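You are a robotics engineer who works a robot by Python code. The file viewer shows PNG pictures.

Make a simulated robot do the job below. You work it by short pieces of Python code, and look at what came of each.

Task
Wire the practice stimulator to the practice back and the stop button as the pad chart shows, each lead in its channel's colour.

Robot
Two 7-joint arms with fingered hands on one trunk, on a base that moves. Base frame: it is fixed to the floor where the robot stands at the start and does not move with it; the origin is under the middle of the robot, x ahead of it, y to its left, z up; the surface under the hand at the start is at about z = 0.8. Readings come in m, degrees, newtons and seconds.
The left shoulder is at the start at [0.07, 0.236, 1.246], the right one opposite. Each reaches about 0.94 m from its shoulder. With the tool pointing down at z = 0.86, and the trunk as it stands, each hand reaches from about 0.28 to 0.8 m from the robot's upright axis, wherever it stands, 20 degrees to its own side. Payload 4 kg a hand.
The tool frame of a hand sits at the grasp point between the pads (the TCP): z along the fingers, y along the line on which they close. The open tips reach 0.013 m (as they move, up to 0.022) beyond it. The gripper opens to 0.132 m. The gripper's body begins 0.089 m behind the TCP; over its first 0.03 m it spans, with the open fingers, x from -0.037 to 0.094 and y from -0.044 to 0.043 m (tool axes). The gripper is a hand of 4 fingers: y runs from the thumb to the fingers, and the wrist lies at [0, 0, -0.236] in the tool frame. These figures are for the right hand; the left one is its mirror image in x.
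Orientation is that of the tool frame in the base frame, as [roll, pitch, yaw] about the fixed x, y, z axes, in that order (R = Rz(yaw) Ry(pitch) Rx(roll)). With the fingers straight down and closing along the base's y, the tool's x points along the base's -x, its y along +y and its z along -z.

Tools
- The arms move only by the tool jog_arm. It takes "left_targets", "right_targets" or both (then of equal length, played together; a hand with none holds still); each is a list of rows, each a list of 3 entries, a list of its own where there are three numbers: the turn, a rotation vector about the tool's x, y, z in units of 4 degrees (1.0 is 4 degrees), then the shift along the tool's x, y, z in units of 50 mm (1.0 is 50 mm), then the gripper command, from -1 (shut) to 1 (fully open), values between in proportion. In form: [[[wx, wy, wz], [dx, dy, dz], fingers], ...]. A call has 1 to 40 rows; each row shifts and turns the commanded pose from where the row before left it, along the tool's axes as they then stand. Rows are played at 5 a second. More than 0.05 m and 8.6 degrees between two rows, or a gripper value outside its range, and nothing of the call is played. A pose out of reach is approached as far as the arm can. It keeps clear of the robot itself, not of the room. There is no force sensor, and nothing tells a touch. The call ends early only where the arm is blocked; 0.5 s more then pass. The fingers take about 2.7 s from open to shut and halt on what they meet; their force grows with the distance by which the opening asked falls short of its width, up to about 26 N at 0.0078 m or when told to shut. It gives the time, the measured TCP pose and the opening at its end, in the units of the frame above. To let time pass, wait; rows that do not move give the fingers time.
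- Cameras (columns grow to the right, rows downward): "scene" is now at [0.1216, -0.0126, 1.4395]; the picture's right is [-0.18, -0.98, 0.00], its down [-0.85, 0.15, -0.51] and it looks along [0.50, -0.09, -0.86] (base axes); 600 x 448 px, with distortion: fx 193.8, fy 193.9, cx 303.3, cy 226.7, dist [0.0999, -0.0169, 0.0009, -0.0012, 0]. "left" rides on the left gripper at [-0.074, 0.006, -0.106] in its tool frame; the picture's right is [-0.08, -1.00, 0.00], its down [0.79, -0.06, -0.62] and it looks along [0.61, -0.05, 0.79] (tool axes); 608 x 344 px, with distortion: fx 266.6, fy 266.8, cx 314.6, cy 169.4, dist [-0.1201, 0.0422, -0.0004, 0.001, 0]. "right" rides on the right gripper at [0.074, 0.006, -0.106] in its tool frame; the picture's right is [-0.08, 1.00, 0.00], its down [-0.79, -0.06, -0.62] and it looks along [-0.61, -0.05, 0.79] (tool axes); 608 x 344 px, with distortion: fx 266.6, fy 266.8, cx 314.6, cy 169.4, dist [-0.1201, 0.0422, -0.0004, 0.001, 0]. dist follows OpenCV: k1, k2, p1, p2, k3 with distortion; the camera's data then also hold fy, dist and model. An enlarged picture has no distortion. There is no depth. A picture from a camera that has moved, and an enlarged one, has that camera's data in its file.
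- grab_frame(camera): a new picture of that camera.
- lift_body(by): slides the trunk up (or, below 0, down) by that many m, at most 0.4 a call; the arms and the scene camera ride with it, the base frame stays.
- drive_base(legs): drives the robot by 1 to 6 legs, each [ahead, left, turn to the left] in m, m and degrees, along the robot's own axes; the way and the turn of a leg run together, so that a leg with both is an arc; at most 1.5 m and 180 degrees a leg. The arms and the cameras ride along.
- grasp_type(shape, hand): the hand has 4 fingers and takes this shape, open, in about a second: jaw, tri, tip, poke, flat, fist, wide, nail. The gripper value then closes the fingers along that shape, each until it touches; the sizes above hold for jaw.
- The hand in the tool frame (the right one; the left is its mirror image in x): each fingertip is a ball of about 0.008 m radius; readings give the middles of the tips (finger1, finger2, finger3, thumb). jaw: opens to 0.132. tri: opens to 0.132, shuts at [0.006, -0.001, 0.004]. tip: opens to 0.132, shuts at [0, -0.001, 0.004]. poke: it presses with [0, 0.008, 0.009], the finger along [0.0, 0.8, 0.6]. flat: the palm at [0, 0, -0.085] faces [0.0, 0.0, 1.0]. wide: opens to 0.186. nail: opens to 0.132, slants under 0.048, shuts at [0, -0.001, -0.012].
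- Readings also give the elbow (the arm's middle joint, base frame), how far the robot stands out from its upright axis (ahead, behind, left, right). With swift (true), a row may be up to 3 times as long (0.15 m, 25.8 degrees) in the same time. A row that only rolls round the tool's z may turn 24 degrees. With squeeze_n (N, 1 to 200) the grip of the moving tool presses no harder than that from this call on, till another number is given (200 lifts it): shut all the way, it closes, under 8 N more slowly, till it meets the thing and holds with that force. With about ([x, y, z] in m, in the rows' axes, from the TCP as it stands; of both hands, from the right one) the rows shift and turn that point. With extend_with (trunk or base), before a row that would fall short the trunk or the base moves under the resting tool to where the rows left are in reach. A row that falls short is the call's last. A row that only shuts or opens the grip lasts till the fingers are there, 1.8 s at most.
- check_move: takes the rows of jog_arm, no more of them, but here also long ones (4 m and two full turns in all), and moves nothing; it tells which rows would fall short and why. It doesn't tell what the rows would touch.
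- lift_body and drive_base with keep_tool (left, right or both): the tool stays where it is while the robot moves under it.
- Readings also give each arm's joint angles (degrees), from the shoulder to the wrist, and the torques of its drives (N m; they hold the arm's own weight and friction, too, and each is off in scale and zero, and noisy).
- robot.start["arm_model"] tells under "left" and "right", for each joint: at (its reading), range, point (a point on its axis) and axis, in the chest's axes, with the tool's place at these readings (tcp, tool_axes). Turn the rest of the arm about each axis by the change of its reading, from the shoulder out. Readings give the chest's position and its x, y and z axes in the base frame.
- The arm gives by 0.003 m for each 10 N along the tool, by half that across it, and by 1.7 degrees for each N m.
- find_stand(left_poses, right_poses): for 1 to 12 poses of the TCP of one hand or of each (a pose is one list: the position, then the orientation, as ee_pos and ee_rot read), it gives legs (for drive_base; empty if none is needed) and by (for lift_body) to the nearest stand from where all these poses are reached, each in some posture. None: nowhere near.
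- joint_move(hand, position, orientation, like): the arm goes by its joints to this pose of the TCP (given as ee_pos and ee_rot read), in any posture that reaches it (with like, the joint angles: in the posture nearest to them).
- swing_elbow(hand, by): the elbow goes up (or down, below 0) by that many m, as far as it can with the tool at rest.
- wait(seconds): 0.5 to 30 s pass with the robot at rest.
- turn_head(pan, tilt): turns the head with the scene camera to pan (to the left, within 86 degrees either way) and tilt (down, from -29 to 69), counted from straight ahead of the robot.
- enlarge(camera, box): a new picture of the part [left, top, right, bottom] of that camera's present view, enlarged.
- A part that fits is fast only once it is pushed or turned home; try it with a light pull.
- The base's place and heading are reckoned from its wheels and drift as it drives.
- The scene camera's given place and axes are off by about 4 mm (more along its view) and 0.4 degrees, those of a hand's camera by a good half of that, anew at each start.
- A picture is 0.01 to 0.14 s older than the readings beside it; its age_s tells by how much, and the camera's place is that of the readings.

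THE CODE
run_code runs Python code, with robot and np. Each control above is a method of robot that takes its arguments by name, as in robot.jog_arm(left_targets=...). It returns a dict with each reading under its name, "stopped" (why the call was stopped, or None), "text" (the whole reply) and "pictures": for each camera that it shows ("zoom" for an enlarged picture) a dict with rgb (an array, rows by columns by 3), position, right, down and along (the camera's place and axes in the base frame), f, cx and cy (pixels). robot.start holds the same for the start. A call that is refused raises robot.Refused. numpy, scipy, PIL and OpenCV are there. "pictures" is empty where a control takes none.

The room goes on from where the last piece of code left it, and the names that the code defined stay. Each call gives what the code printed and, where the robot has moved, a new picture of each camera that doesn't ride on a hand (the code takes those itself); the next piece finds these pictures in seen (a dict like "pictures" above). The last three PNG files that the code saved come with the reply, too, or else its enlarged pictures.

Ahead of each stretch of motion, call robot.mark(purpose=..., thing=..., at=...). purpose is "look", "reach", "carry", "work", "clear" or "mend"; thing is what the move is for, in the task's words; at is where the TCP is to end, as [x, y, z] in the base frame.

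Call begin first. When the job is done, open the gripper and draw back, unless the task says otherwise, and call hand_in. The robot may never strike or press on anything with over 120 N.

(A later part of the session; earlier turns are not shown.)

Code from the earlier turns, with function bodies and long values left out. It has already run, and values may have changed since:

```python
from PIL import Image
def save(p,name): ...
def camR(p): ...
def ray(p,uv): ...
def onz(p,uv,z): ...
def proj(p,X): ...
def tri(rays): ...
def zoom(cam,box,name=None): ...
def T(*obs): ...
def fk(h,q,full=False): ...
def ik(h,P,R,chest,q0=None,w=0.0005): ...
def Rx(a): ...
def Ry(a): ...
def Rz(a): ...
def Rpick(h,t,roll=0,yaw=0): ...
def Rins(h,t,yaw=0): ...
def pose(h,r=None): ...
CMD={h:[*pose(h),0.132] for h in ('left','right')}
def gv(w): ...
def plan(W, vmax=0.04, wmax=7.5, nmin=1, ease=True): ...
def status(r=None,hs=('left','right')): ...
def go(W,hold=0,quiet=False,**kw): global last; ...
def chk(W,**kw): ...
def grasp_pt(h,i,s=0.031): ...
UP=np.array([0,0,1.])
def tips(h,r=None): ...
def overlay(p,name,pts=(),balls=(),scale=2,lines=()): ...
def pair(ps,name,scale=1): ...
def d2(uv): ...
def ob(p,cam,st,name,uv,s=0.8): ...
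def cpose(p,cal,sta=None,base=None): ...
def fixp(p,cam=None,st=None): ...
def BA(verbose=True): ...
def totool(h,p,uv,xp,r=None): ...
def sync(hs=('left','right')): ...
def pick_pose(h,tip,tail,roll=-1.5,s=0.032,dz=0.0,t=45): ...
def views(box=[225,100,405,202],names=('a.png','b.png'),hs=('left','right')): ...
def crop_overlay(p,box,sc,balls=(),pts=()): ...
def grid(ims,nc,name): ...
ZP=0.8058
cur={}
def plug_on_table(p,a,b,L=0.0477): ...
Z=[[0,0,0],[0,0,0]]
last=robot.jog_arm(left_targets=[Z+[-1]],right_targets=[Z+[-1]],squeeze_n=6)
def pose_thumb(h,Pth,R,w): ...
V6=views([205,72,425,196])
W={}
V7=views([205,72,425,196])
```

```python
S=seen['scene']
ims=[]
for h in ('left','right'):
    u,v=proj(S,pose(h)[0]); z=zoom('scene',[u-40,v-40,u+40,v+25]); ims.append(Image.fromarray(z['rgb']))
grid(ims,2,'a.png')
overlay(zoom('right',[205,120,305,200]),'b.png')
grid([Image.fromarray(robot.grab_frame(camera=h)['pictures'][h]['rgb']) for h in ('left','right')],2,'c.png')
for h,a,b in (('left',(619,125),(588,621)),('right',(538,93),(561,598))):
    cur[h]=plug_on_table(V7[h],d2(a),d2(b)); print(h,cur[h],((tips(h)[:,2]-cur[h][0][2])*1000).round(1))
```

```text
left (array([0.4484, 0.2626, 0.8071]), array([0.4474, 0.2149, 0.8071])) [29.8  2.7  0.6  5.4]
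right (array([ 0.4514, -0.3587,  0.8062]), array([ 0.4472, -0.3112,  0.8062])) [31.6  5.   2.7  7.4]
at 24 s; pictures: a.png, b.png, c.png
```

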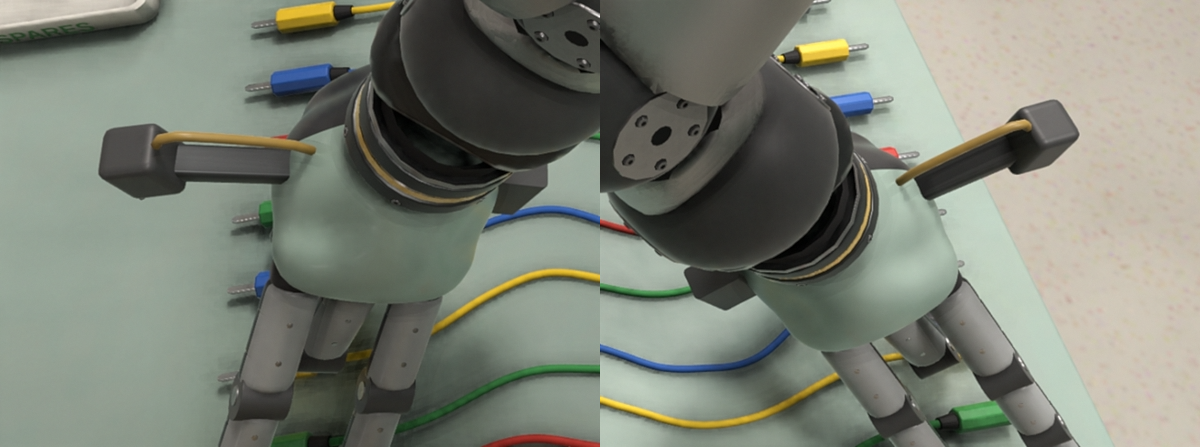

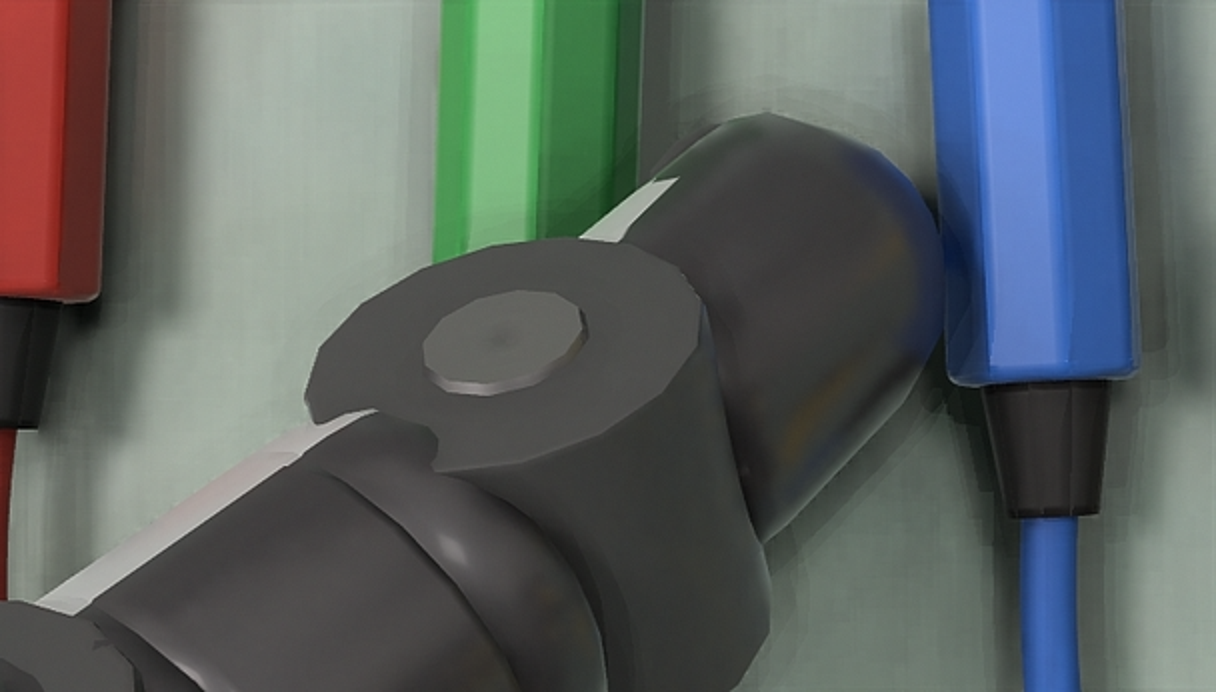

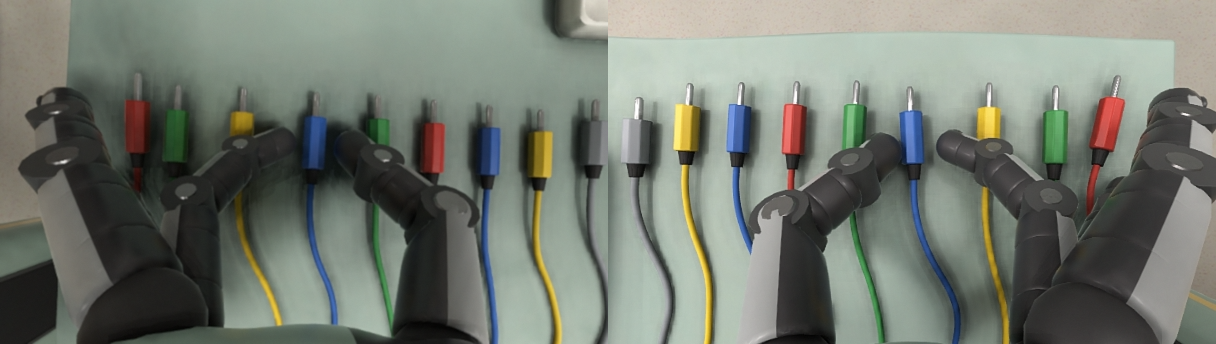

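```python
W={'left':[(CMD['left'][0]+[-0.0035,0,0.0005],CMD['left'][1],0.017)],'right':[(CMD['right'][0]+[-0.005,0,0.0005],CMD['right'][1],0.017)]}
go(W,vmax=0.003)
V8=views([205,72,425,196]); pre5=last
for h in CMD: print(tips(h))
```

```text
t 24.8 stopped None chest [0.1038, -0.0015, 1.1939]
left [0.4435 0.2311 0.8144] err mm [0.1 1.2 4.5] deg [ 0.2 -0.2  0.1] w 0.0182 q [111.0, -5.0, -140.2, 126.0, -69.9, 8.5, 25.6]
    tips [[-23.2, 100.9, -11.3], [0.0, 15.2, 4.8], [22.7, 99.1, -9.0], [-0.6, -17.5, 3.5]] tq [10.56, 0.61, 3.26, 1.13, 1.77, -0.07, -0.09]
right [ 0.4403 -0.3256  0.8145] err mm [ 0.7 -0.1  4.6] deg [-0.5 -0.7 -0.3] w 0.0185 q [108.9, 10.1, -146.1, 134.3, -75.7, -8.0, 19.0]
    tips [[22.7, 101.7, -12.0], [0.2, 15.2, 5.4], [-22.7, 101.4, -11.2], [0.2, -21.2, 4.1]] tq [10.37, -0.31, 2.49, 0.72, 3.04, -0.28, -0.07]
[[0.3427 0.2443 0.8372]
 [0.4284 0.2344 0.8106]
 [0.344  0.2096 0.807 ]
 [0.4611 0.2334 0.8121]]
[[ 0.3399 -0.3461  0.8369]
 [ 0.4256 -0.3306  0.8102]
 [ 0.337  -0.3112  0.808 ]
 [ 0.4617 -0.3262  0.8117]]
at 25 s; pictures: scene, a.png, b.png
```

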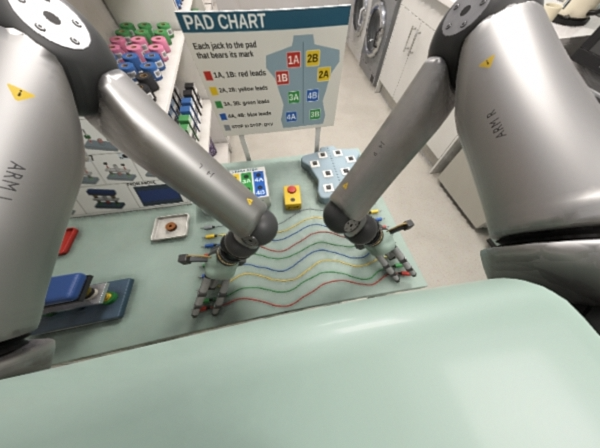

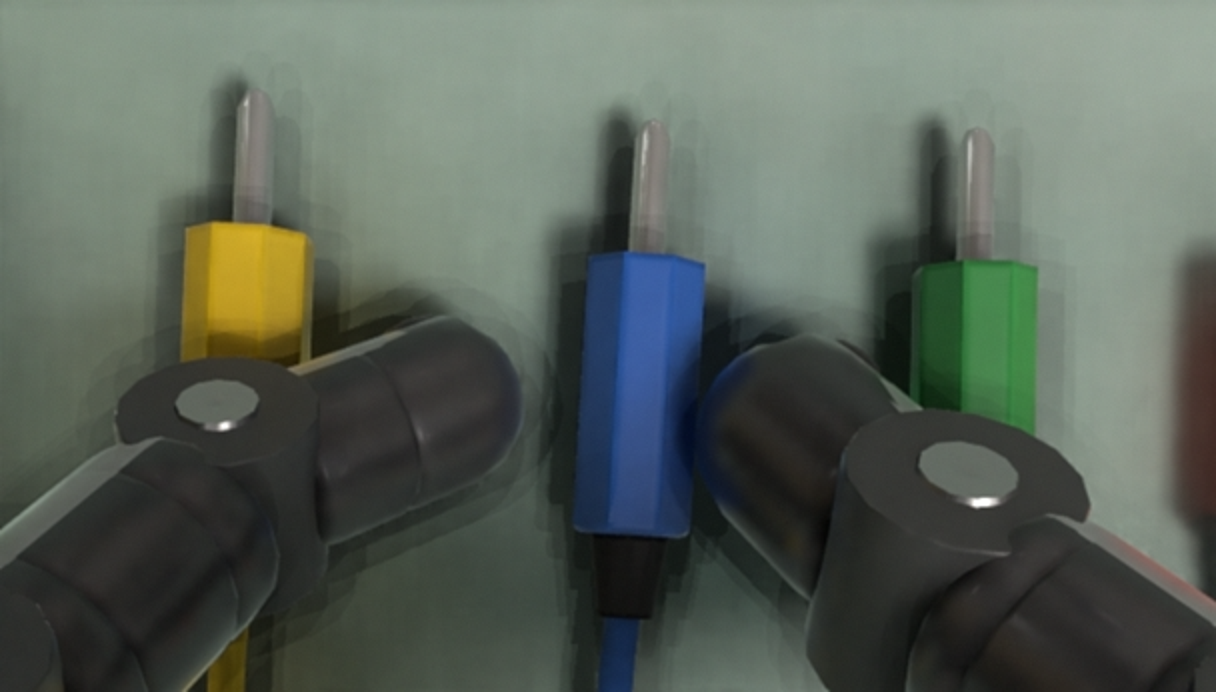

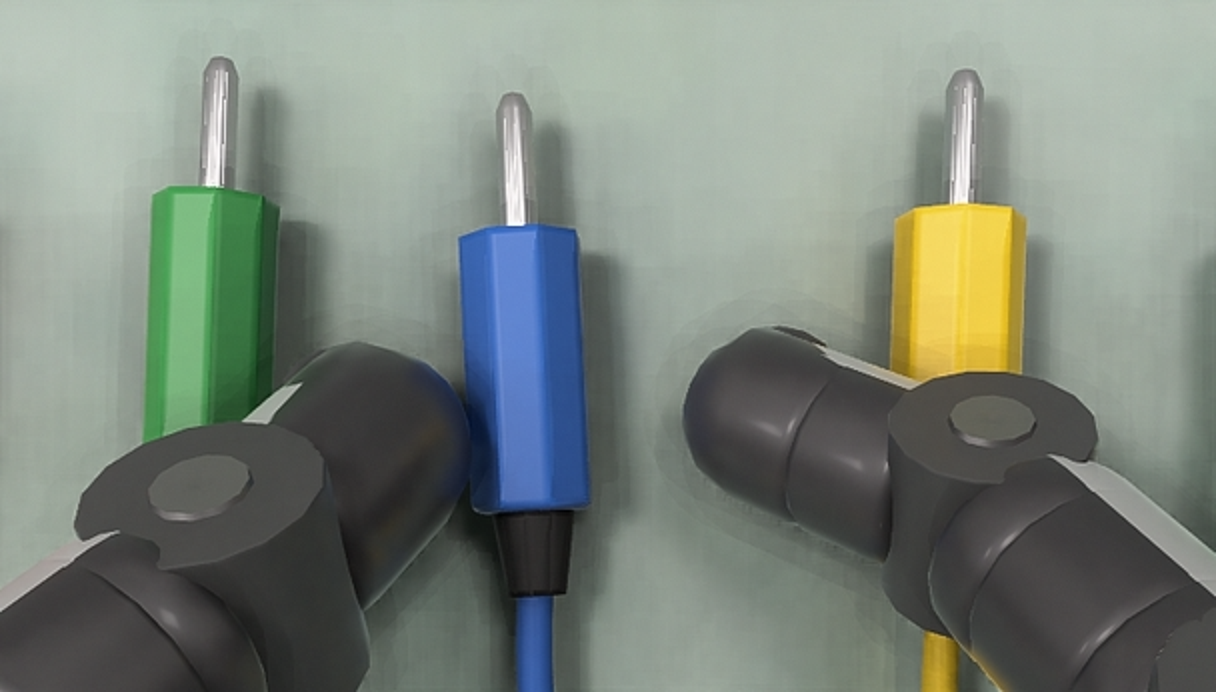

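```python
W={'left':[(CMD['left'][0]+[0.002,0,0.001],CMD['left'][1],0.0)],'right':[(CMD['right'][0]+[0.001,0,0.001],CMD['right'][1],0.0)]}
rows,_=plan(W)
for k in rows: rows[k]+=[Z+[-1]]*4
last=robot.jog_arm(**rows,squeeze_n=10)
for h in W: CMD[h]=list(W[h][-1])
status(); V9=views([205,72,425,196]); g4=last
for h in CMD: print(tips(h))
```

```text
t 27.8 stopped None chest [0.1051, 0.0002, 1.1943]
left [0.4461 0.2321 0.8148] err mm [0.7 2.2 3.9] deg [ 0.2 -0.2 -0.1] w 0.0043 q [111.2, -4.9, -140.2, 125.9, -70.0, 8.5, 25.2]
    tips [[-23.4, 94.5, -4.9], [-0.5, 8.6, 4.2], [23.2, 97.3, -7.0], [0.3, -13.3, 4.5]] tq [11.57, 1.55, 3.07, 1.31, 1.29, 0.3, -0.1]
right [ 0.4421 -0.3245  0.8159] err mm [1.5 1.  5. ] deg [-0.5 -0.5 -0.2] w 0.0052 q [109.1, 10.2, -146.0, 134.2, -75.6, -7.9, 18.5]
    tips [[23.2, 95.5, -6.4], [-0.8, 5.0, 2.9], [-22.1, 97.9, -8.6], [-0.4, -16.3, 3.5]] tq [11.58, -0.18, 2.05, 0.9, 2.43, 0.43, 0.13]
[[0.3519 0.2496 0.8329]
 [0.4376 0.2353 0.8118]
 [0.3483 0.2118 0.8057]
 [0.4595 0.2343 0.8111]]
[[ 0.3484 -0.3484  0.8346]
 [ 0.4373 -0.3262  0.8131]
 [ 0.3425 -0.312   0.808 ]
 [ 0.4585 -0.3247  0.813 ]]
at 28 s; pictures: scene, a.png, b.png
```

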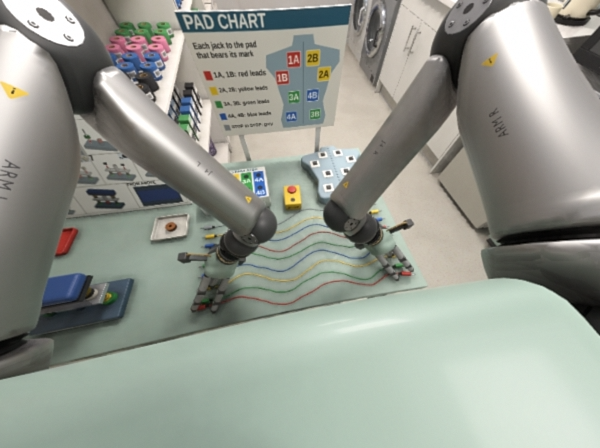

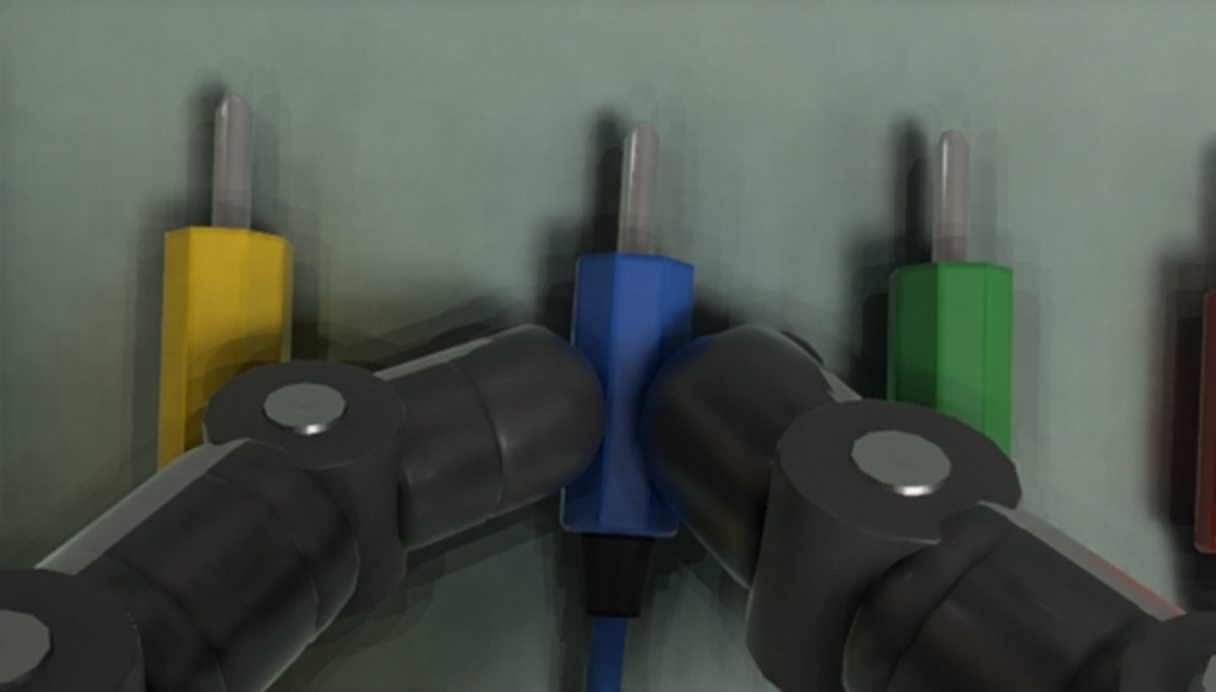

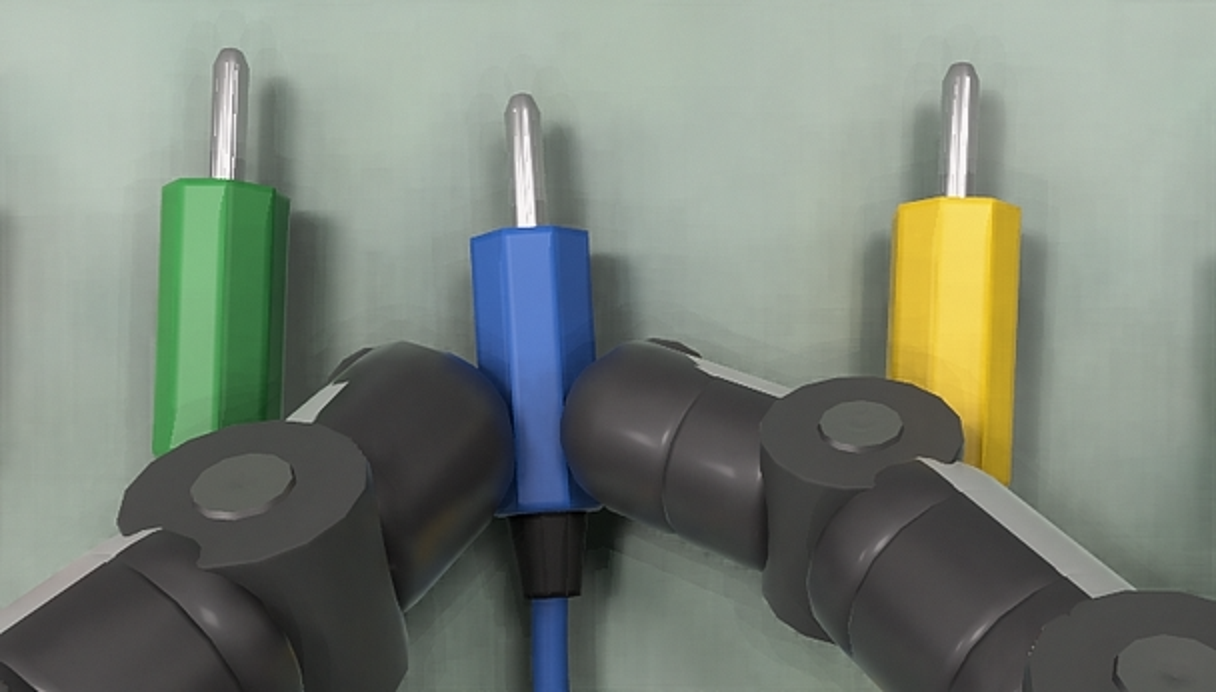

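```python
go({h:[(CMD[h][0]+UP*0.016,CMD[h][1],0.0)] for h in ('left','right')},vmax=0.004)
V10=views([205,72,425,196]); g5=last
```

```text
t 29.8 stopped None chest [0.1045, -0.0003, 1.1948]
left [0.4469 0.2322 0.8268] err mm [ 1.5  2.3 -0.1] deg [ 0.1 -0.2 -0. ] w 0.0001 q [113.4, -4.6, -139.5, 127.5, -69.5, 9.7, 25.5]
    tips [[-23.6, 80.3, 3.3], [-0.3, 4.1, 4.3], [23.4, 88.4, -0.9], [0.4, -7.5, 3.1]] tq [14.91, 0.85, 3.04, 0.72, -1.34, 0.2, -0.16]
right [ 0.4404 -0.324   0.8256] err mm [-0.2  1.5 -1.3] deg [-0.2 -0.2 -0.3] w 0.0001 q [111.1, 11.1, -145.1, 135.7, -75.7, -6.5, 18.2]
    tips [[23.5, 78.4, 2.7], [-0.1, 1.5, 2.9], [-22.6, 85.2, 0.9], [-0.1, -9.4, 1.3]] tq [15.97, -1.29, 1.26, 0.69, -1.21, 0.32, 0.2]
at 30 s; pictures: scene, a.png, b.png
```

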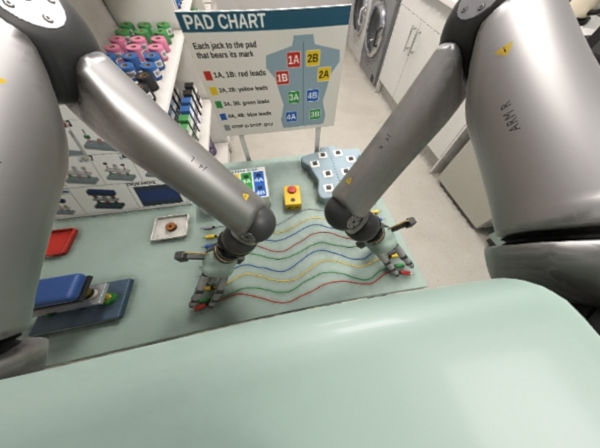

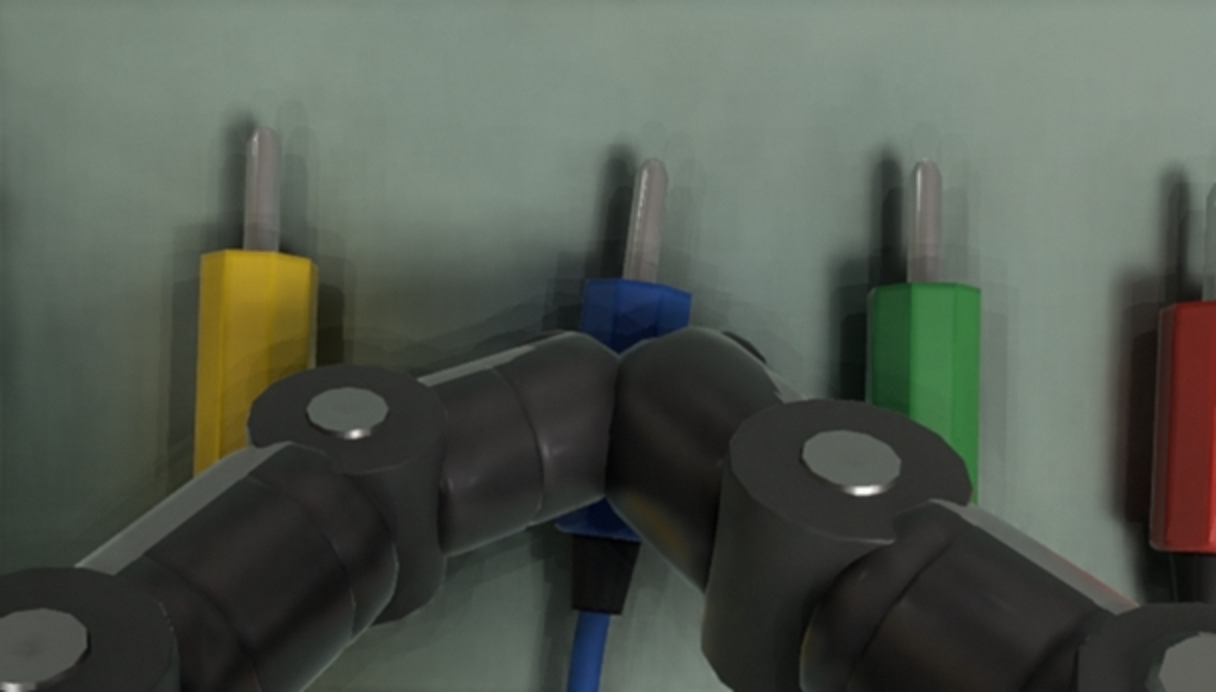

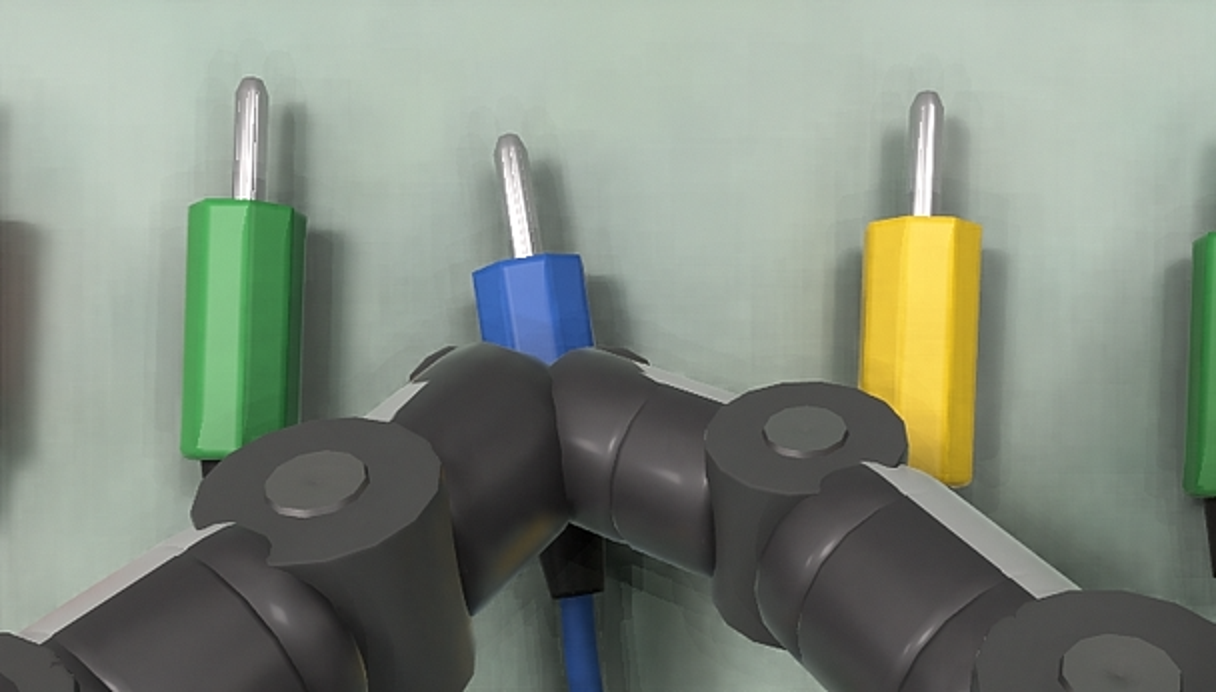

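```python
p=fixp(V10['left']); cur['left']=(onz(p,d2((653,158)),ZP),onz(p,d2((596,612)),ZP))
p=fixp(V10['right']); cur['right']=(onz(p,d2((508,134)),ZP),onz(p,d2((579,597)),ZP))
print(cur)
sync()
W={'left':[(CMD['left'][0]+UP*0.02,Rpick('left',30),0.03),(np.array([0.447,0.244,0.875]),Rpick('left',0,0,-4),0.09)],
   'right':[(CMD['right'][0]+UP*0.03,Rpick('right',30),0.03),(np.array([0.48,-0.26,0.98]),Rpick('right',0),0.03)]}
chk(W)
robot.mark(purpose='mend',thing='blue lead',at=W['left'][-1][0].tolist())
go(W,squeeze_n=5)
last=robot.grasp_type(shape='nail',hand='left'); status()
grid([Image.fromarray(robot.grab_frame(camera=h)['pictures'][h]['rgb']) for h in ('left','right')],2,'c.png')
```

```text
{'left': (array([0.4511, 0.2637, 0.8058]), array([0.4471, 0.216 , 0.8058])), 'right': (array([ 0.4525, -0.357 ,  0.8058]), array([ 0.4432, -0.3097,  0.8058]))}
7 rows: every row is in reach
left fingertips at the last pose, as now bent (base frame): [[0.369, 0.272, 0.87], [0.441, 0.244, 0.87], [0.365, 0.226, 0.87], [0.452, 0.243, 0.871]]
right fingertips at the last pose, as now bent (base frame): [[0.402, -0.283, 0.976], [0.479, -0.26, 0.976], [0.395, -0.237, 0.979], [0.489, -0.26, 0.977]]
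t 32.8 stopped None chest [0.1053, -0.0007, 1.1956]
left [0.4461 0.2428 0.8728] err mm [-0.9 -1.2 -2.2] deg [-0.1  0.2 -0. ] w 0.0866 q [121.0, 52.2, -129.4, 142.0, -67.0, 0.8, -10.6]
    tips [[-23.5, 102.1, -12.0], [0.1, 52.7, 4.9], [23.0, 103.8, -11.5], [0.5, -53.9, 3.5]] tq [12.1, -5.07, 6.09, 0.37, -0.17, -0.06, -0.09]
right [ 0.4787 -0.2607  0.9794] err mm [-1.3 -0.7 -0.6] deg [0.1 0.3 0.6] w 0.0305 q [142.8, 52.5, -132.0, 137.3, -70.3, 22.2, -13.2]
    tips [[23.4, 102.1, -11.6], [-0.2, 21.6, 4.6], [-22.5, 102.9, -11.9], [0.6, -24.2, 3.9]] tq [12.87, -6.8, 3.84, -2.58, 0.09, 0.02, 0.21]
t 33.7 stopped None chest [0.105, -0.0004, 1.1956]
left [0.4457 0.243  0.8727] err mm [-1.3 -1.  -2.3] deg [-0.1  0.2 -0. ] w 0.1321 q [121.0, 52.2, -129.4, 142.0, -67.0, 0.8, -10.5]
    tips [[-23.5, 102.1, -12.0], [0.2, 74.4, 5.2], [23.0, 103.8, -11.5], [0.0, -74.7, 4.0]] tq [12.37, -5.06, 5.85, 0.11, -0.07, -0.01, -0.14]
right [ 0.4785 -0.2603  0.9799] err mm [-1.5 -0.3 -0.1] deg [-0.   0.2  0.5] w 0.0305 q [142.8, 52.5, -132.0, 137.4, -70.3, 22.2, -13.1]
    tips [[23.4, 102.1, -11.6], [-0.2, 21.6, 4.6], [-22.5, 102.9, -11.9], [0.6, -24.2, 3.9]] tq [12.39, -7.8, 4.52, -2.9, 0.11, 0.16, 0.19]
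at 34 s; pictures: scene, c.png
```

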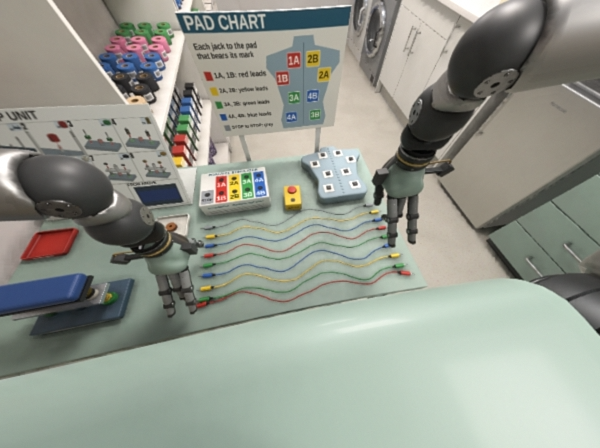

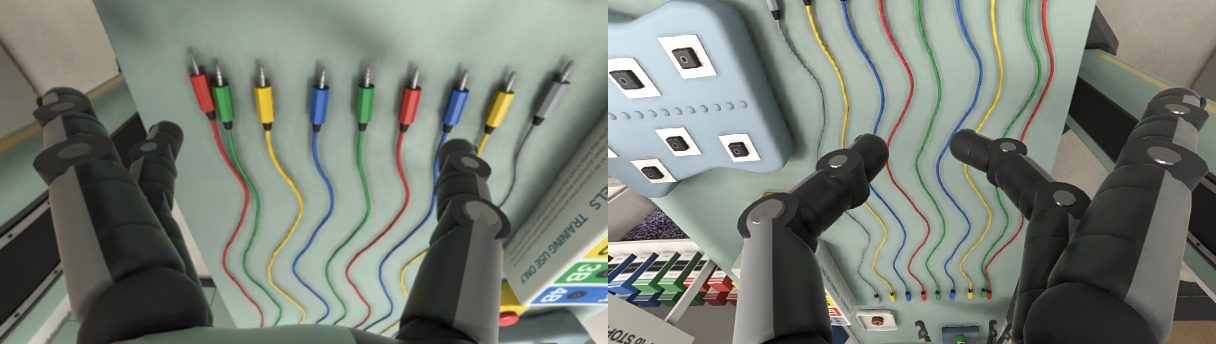

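```python
S2_stim=zoom('scene',[188,155,288,230]); S2_back=zoom('scene',[278,142,378,217]); R2_back=zoom('right',[0,5,200,200]); st2=last
overlay(S2_stim,'a.png'); overlay(S2_back,'b.png'); overlay(R2_back,'c.png')
```

```text
at 34 s; pictures: a.png, b.png, c.png
```

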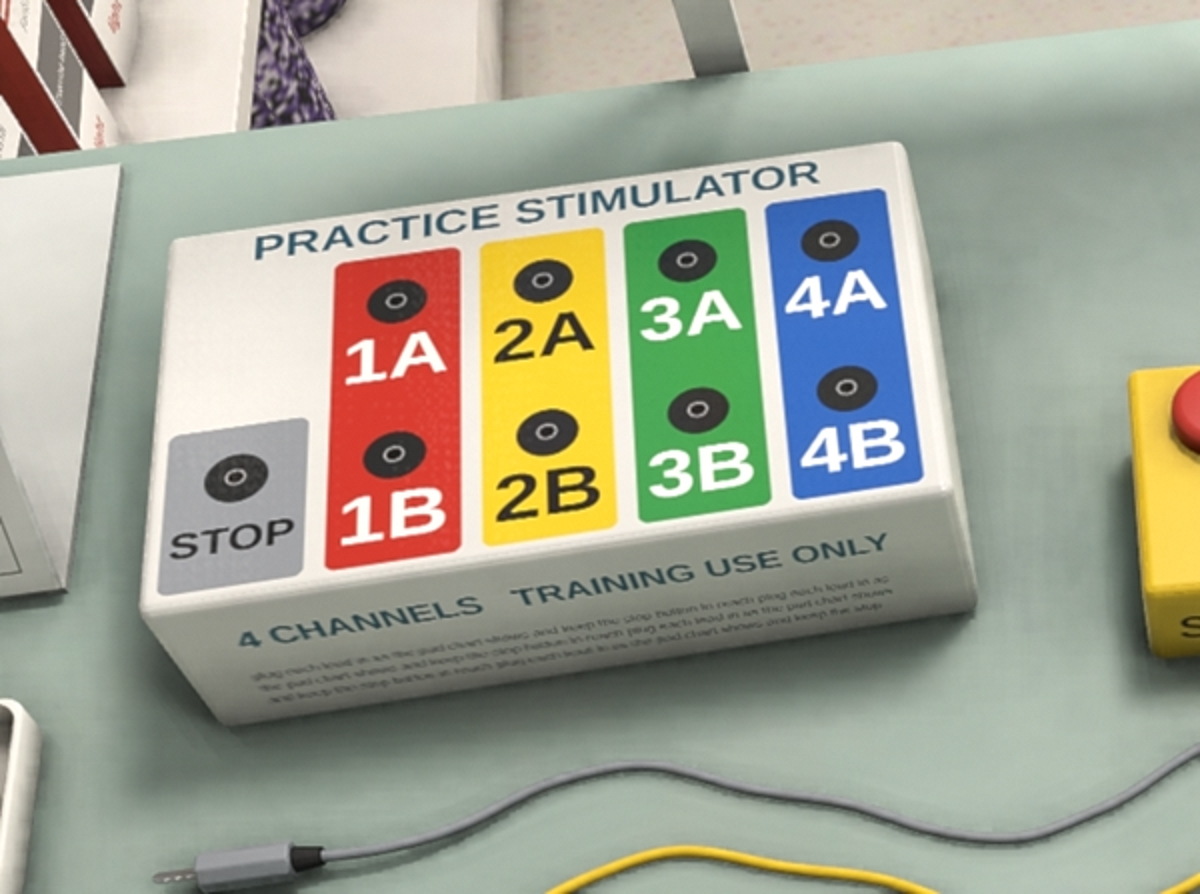

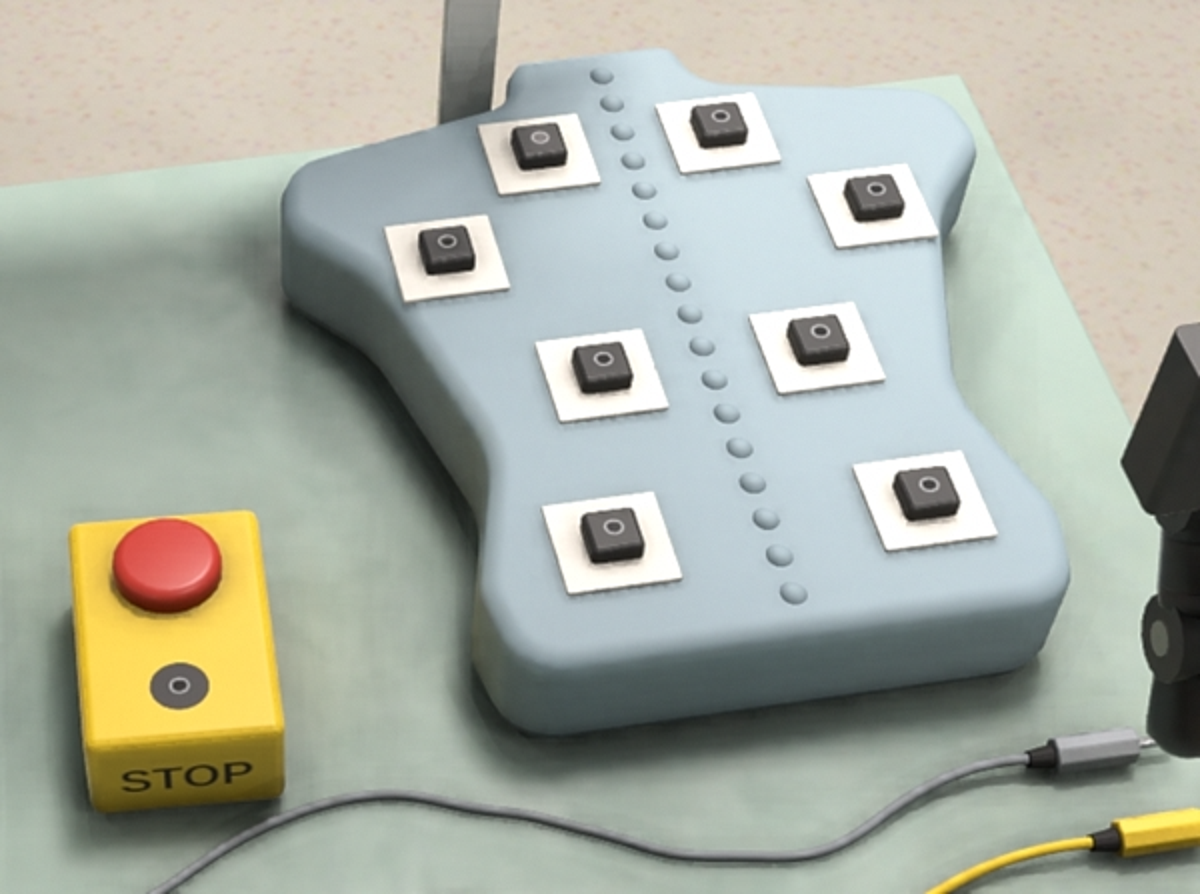

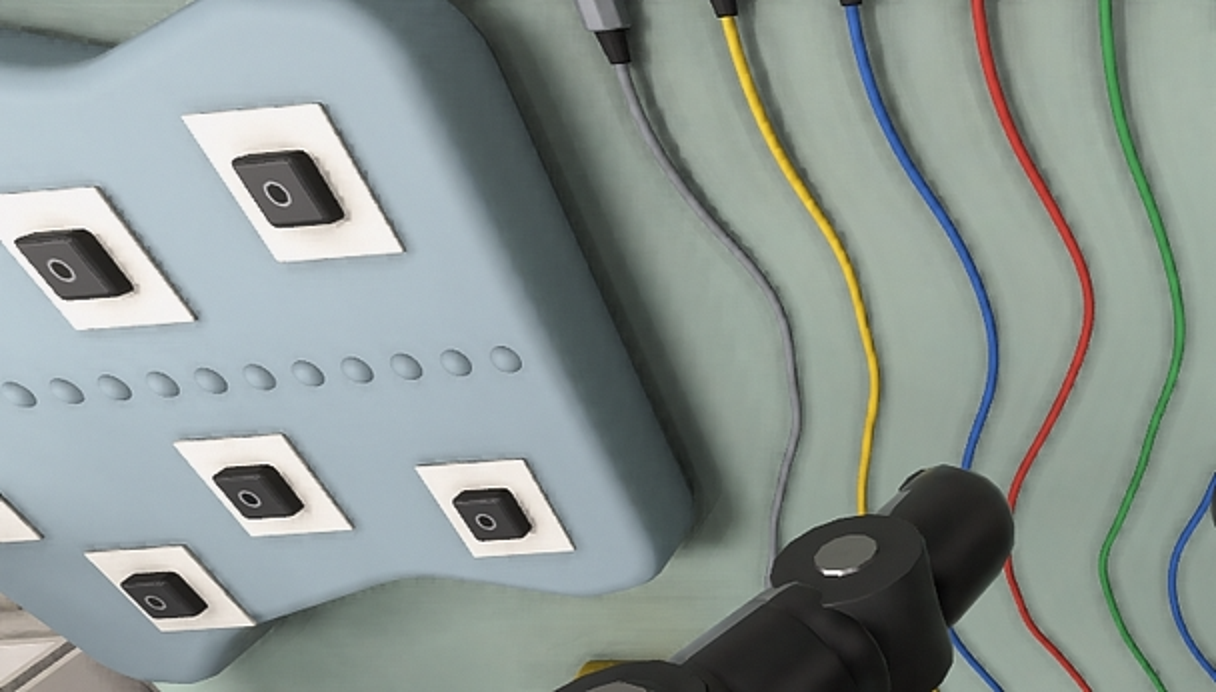

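```python
def nail_pose(tip,tail,z,s=0.020):
    a=(tip-tail); a[2]=0; a/=np.linalg.norm(a)
    x=-a; zz=np.array([0,0,-1.]); R=np.stack([x,np.cross(zz,x),zz],1)
    P=tip-a*s; P[2]=z
    return P,R
sync(['left']); P,R=nail_pose(*cur['left'],0.826)
robot.mark(purpose='reach',thing='blue lead',at=P.tolist())
go({'left':[(P,R,0.021)]},vmax=0.005,hold=1)
N1=zoom('left',[205,85,425,209]); overlay(N1,'a.png')
u,v=proj(robot.grab_frame(camera='right')['pictures']['right'],pose('left')[0]); print(u,v)
overlay(zoom('right',[u-45,v-35,u+45,v+20]),'b.png')
u,v=proj(seen['scene'],pose('left')[0]); overlay(zoom('scene',[u-50,v-40,u+50,v+35]),'c.png')
```

```text
t 36.8 stopped None chest [0.1051, -0.0004, 1.1961]
left [0.4499 0.2444 0.8271] err mm [0.5 0.6 1.1] deg [-0.  -0.3  0.3] w 0.0217 q [107.9, 53.5, -124.9, 138.1, -68.3, -7.9, -14.7]
    tips [[-22.4, 99.2, -9.9], [-0.1, 18.2, -10.9], [23.1, 102.0, -11.3], [0.5, -20.3, -12.9]] tq [12.92, -3.34, 6.06, 1.18, -0.07, 0.02, -0.13]
344.89946880823817 305.7691164504496
at 37 s; pictures: scene, a.png, b.png, c.png
```

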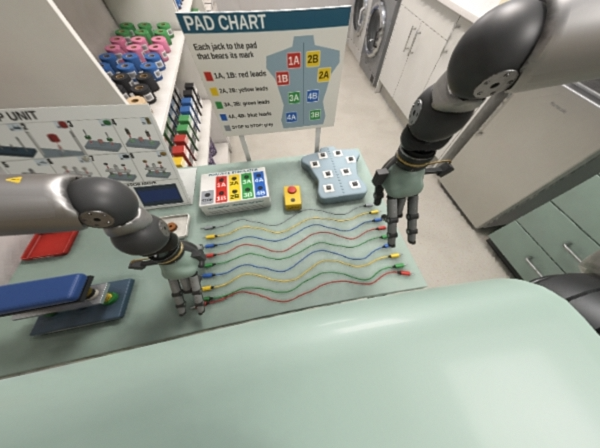

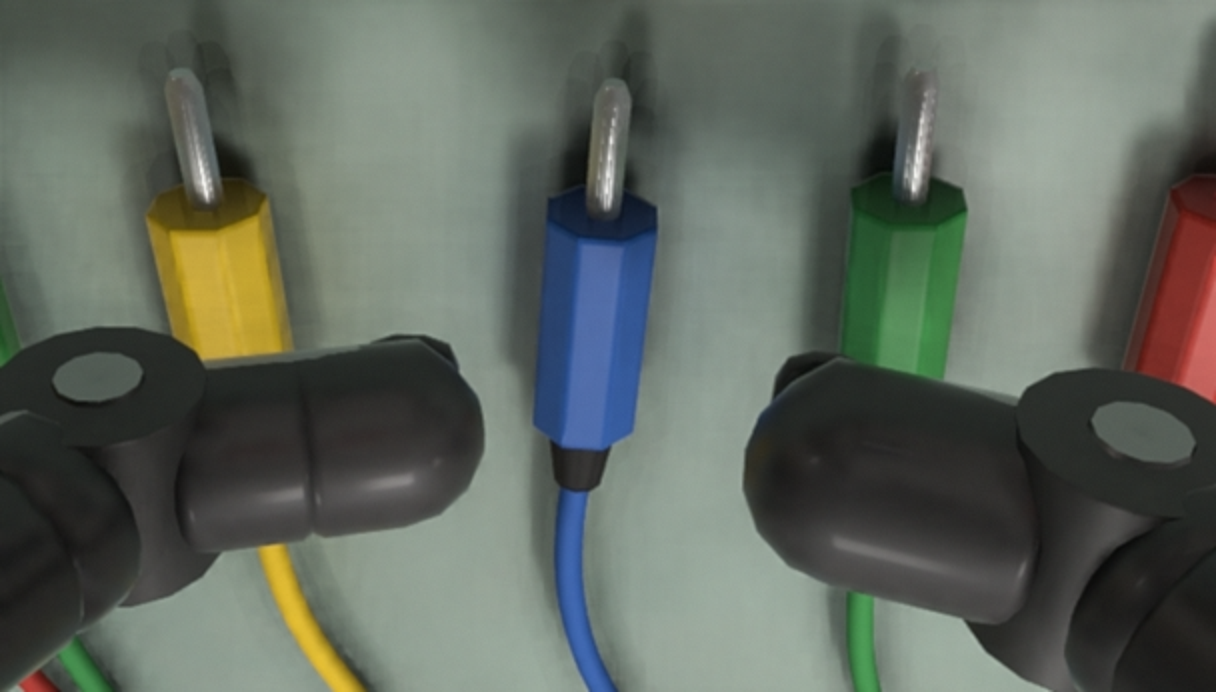

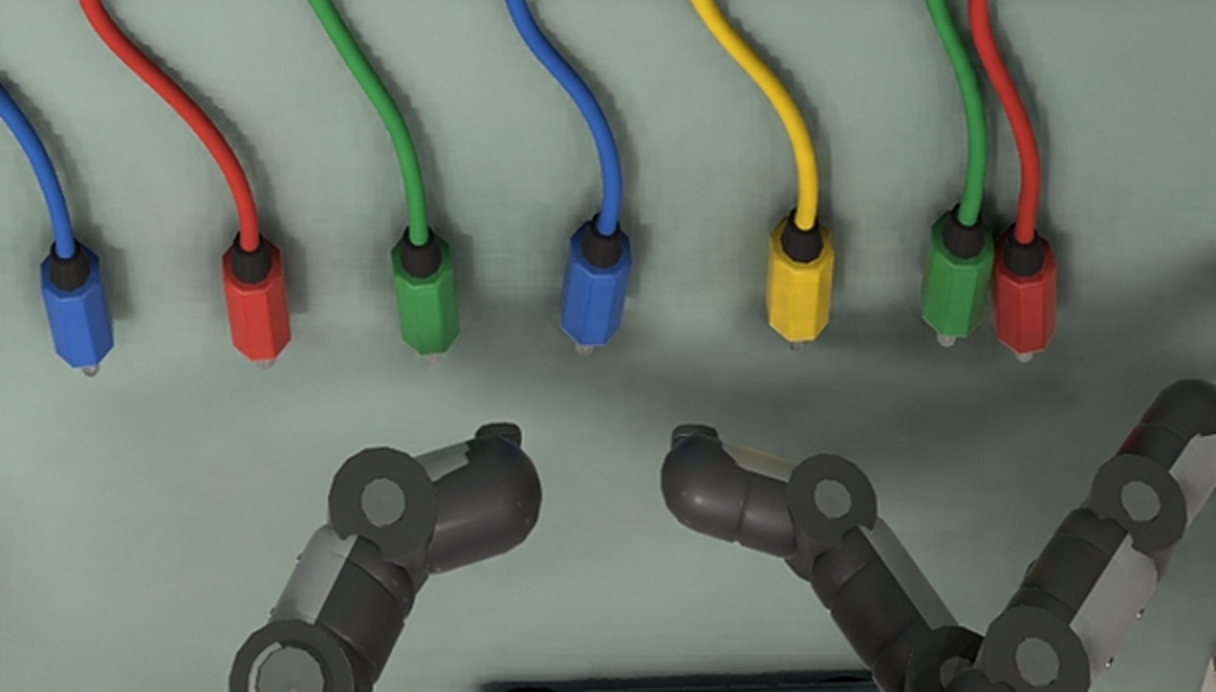

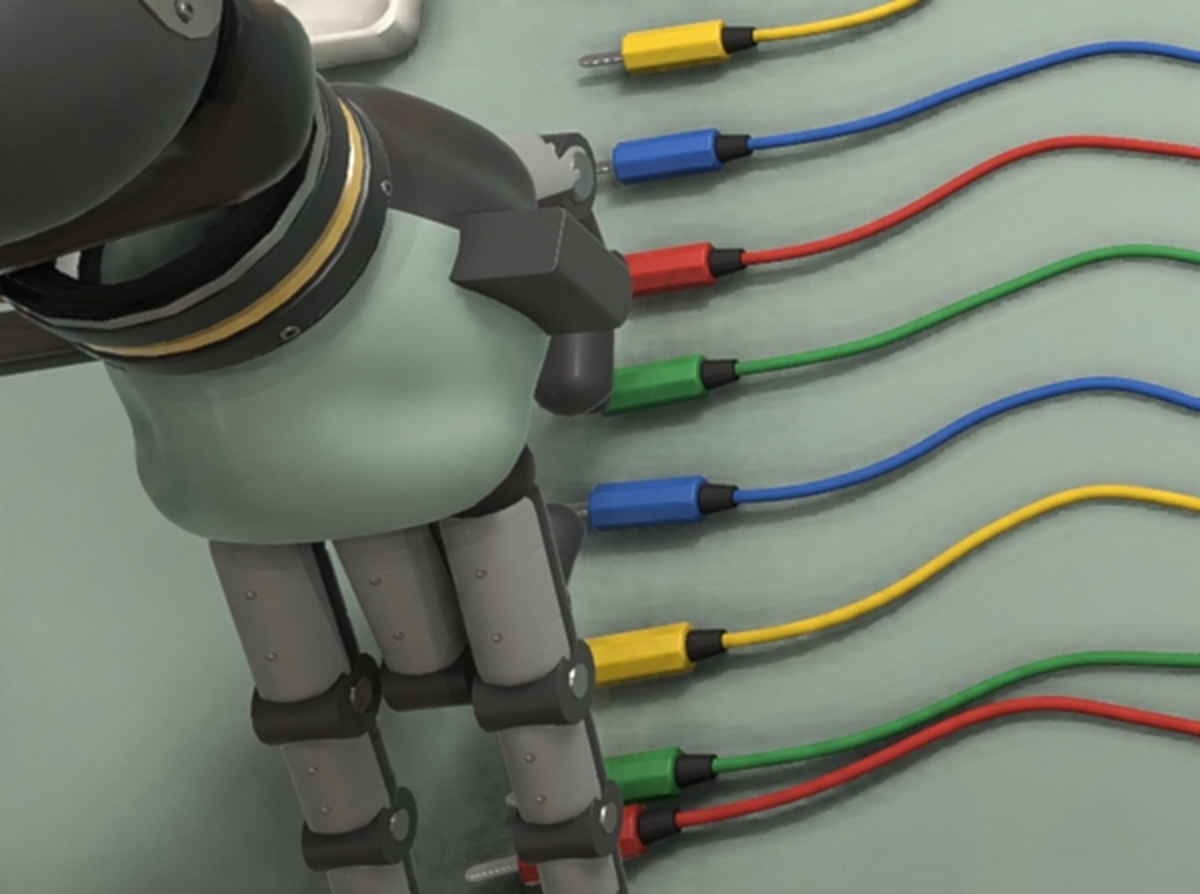

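```python
ZP=0.8055
p=fixp(N1); A,B=onz(p,d2((612,80)),ZP),onz(p,d2((575,484)),ZP); print(A,B,np.linalg.norm(A-B))
cur['left']=(A,B)
sync(['left']); P,R=nail_pose(A,B,0.8025,s=0.0205); P[0]-=0.0012
robot.mark(purpose='reach',thing='blue lead',at=P.tolist())
go({'left':[(P+UP*0.008,R,0.017),(P,R,0.017)]},vmax=0.005)
def sideview(name='b.png',cam='right',h='left',box=(-40,-28,40,17)):
    u,v=proj(robot.grab_frame(camera=cam)['pictures'][cam],pose(h)[0])
    z=zoom(cam,[u+box[0],v+box[1],u+box[2],v+box[3]]); overlay(z,name); return z
N2=zoom('left',[205,85,425,209]); overlay(N2,'a.png'); SV=sideview()
print(tips('left'))
```

```text
[0.4512 0.2629 0.8055] [0.447  0.2143 0.8055] 0.04880899683780314
t 38.5 stopped None chest [0.104, 0.0009, 1.1962]
left [0.4476 0.2422 0.8036] err mm [-0.7 -0.3  1.1] deg [ 0.1 -0.1 -0.3] w 0.0169 q [103.9, 52.3, -125.8, 136.1, -66.4, -11.5, -16.5]
    tips [[-22.1, 103.7, -11.4], [0.5, 17.8, -11.6], [23.1, 102.0, -11.3], [0.6, -17.1, -13.6]] tq [11.23, -2.5, 4.76, 1.37, -0.04, 0.14, -0.13]
[[0.3463 0.2736 0.8149]
 [0.4298 0.2433 0.8152]
 [0.3439 0.2284 0.8147]
 [0.4645 0.24   0.8172]]
at 39 s; pictures: scene, a.png, b.png
```

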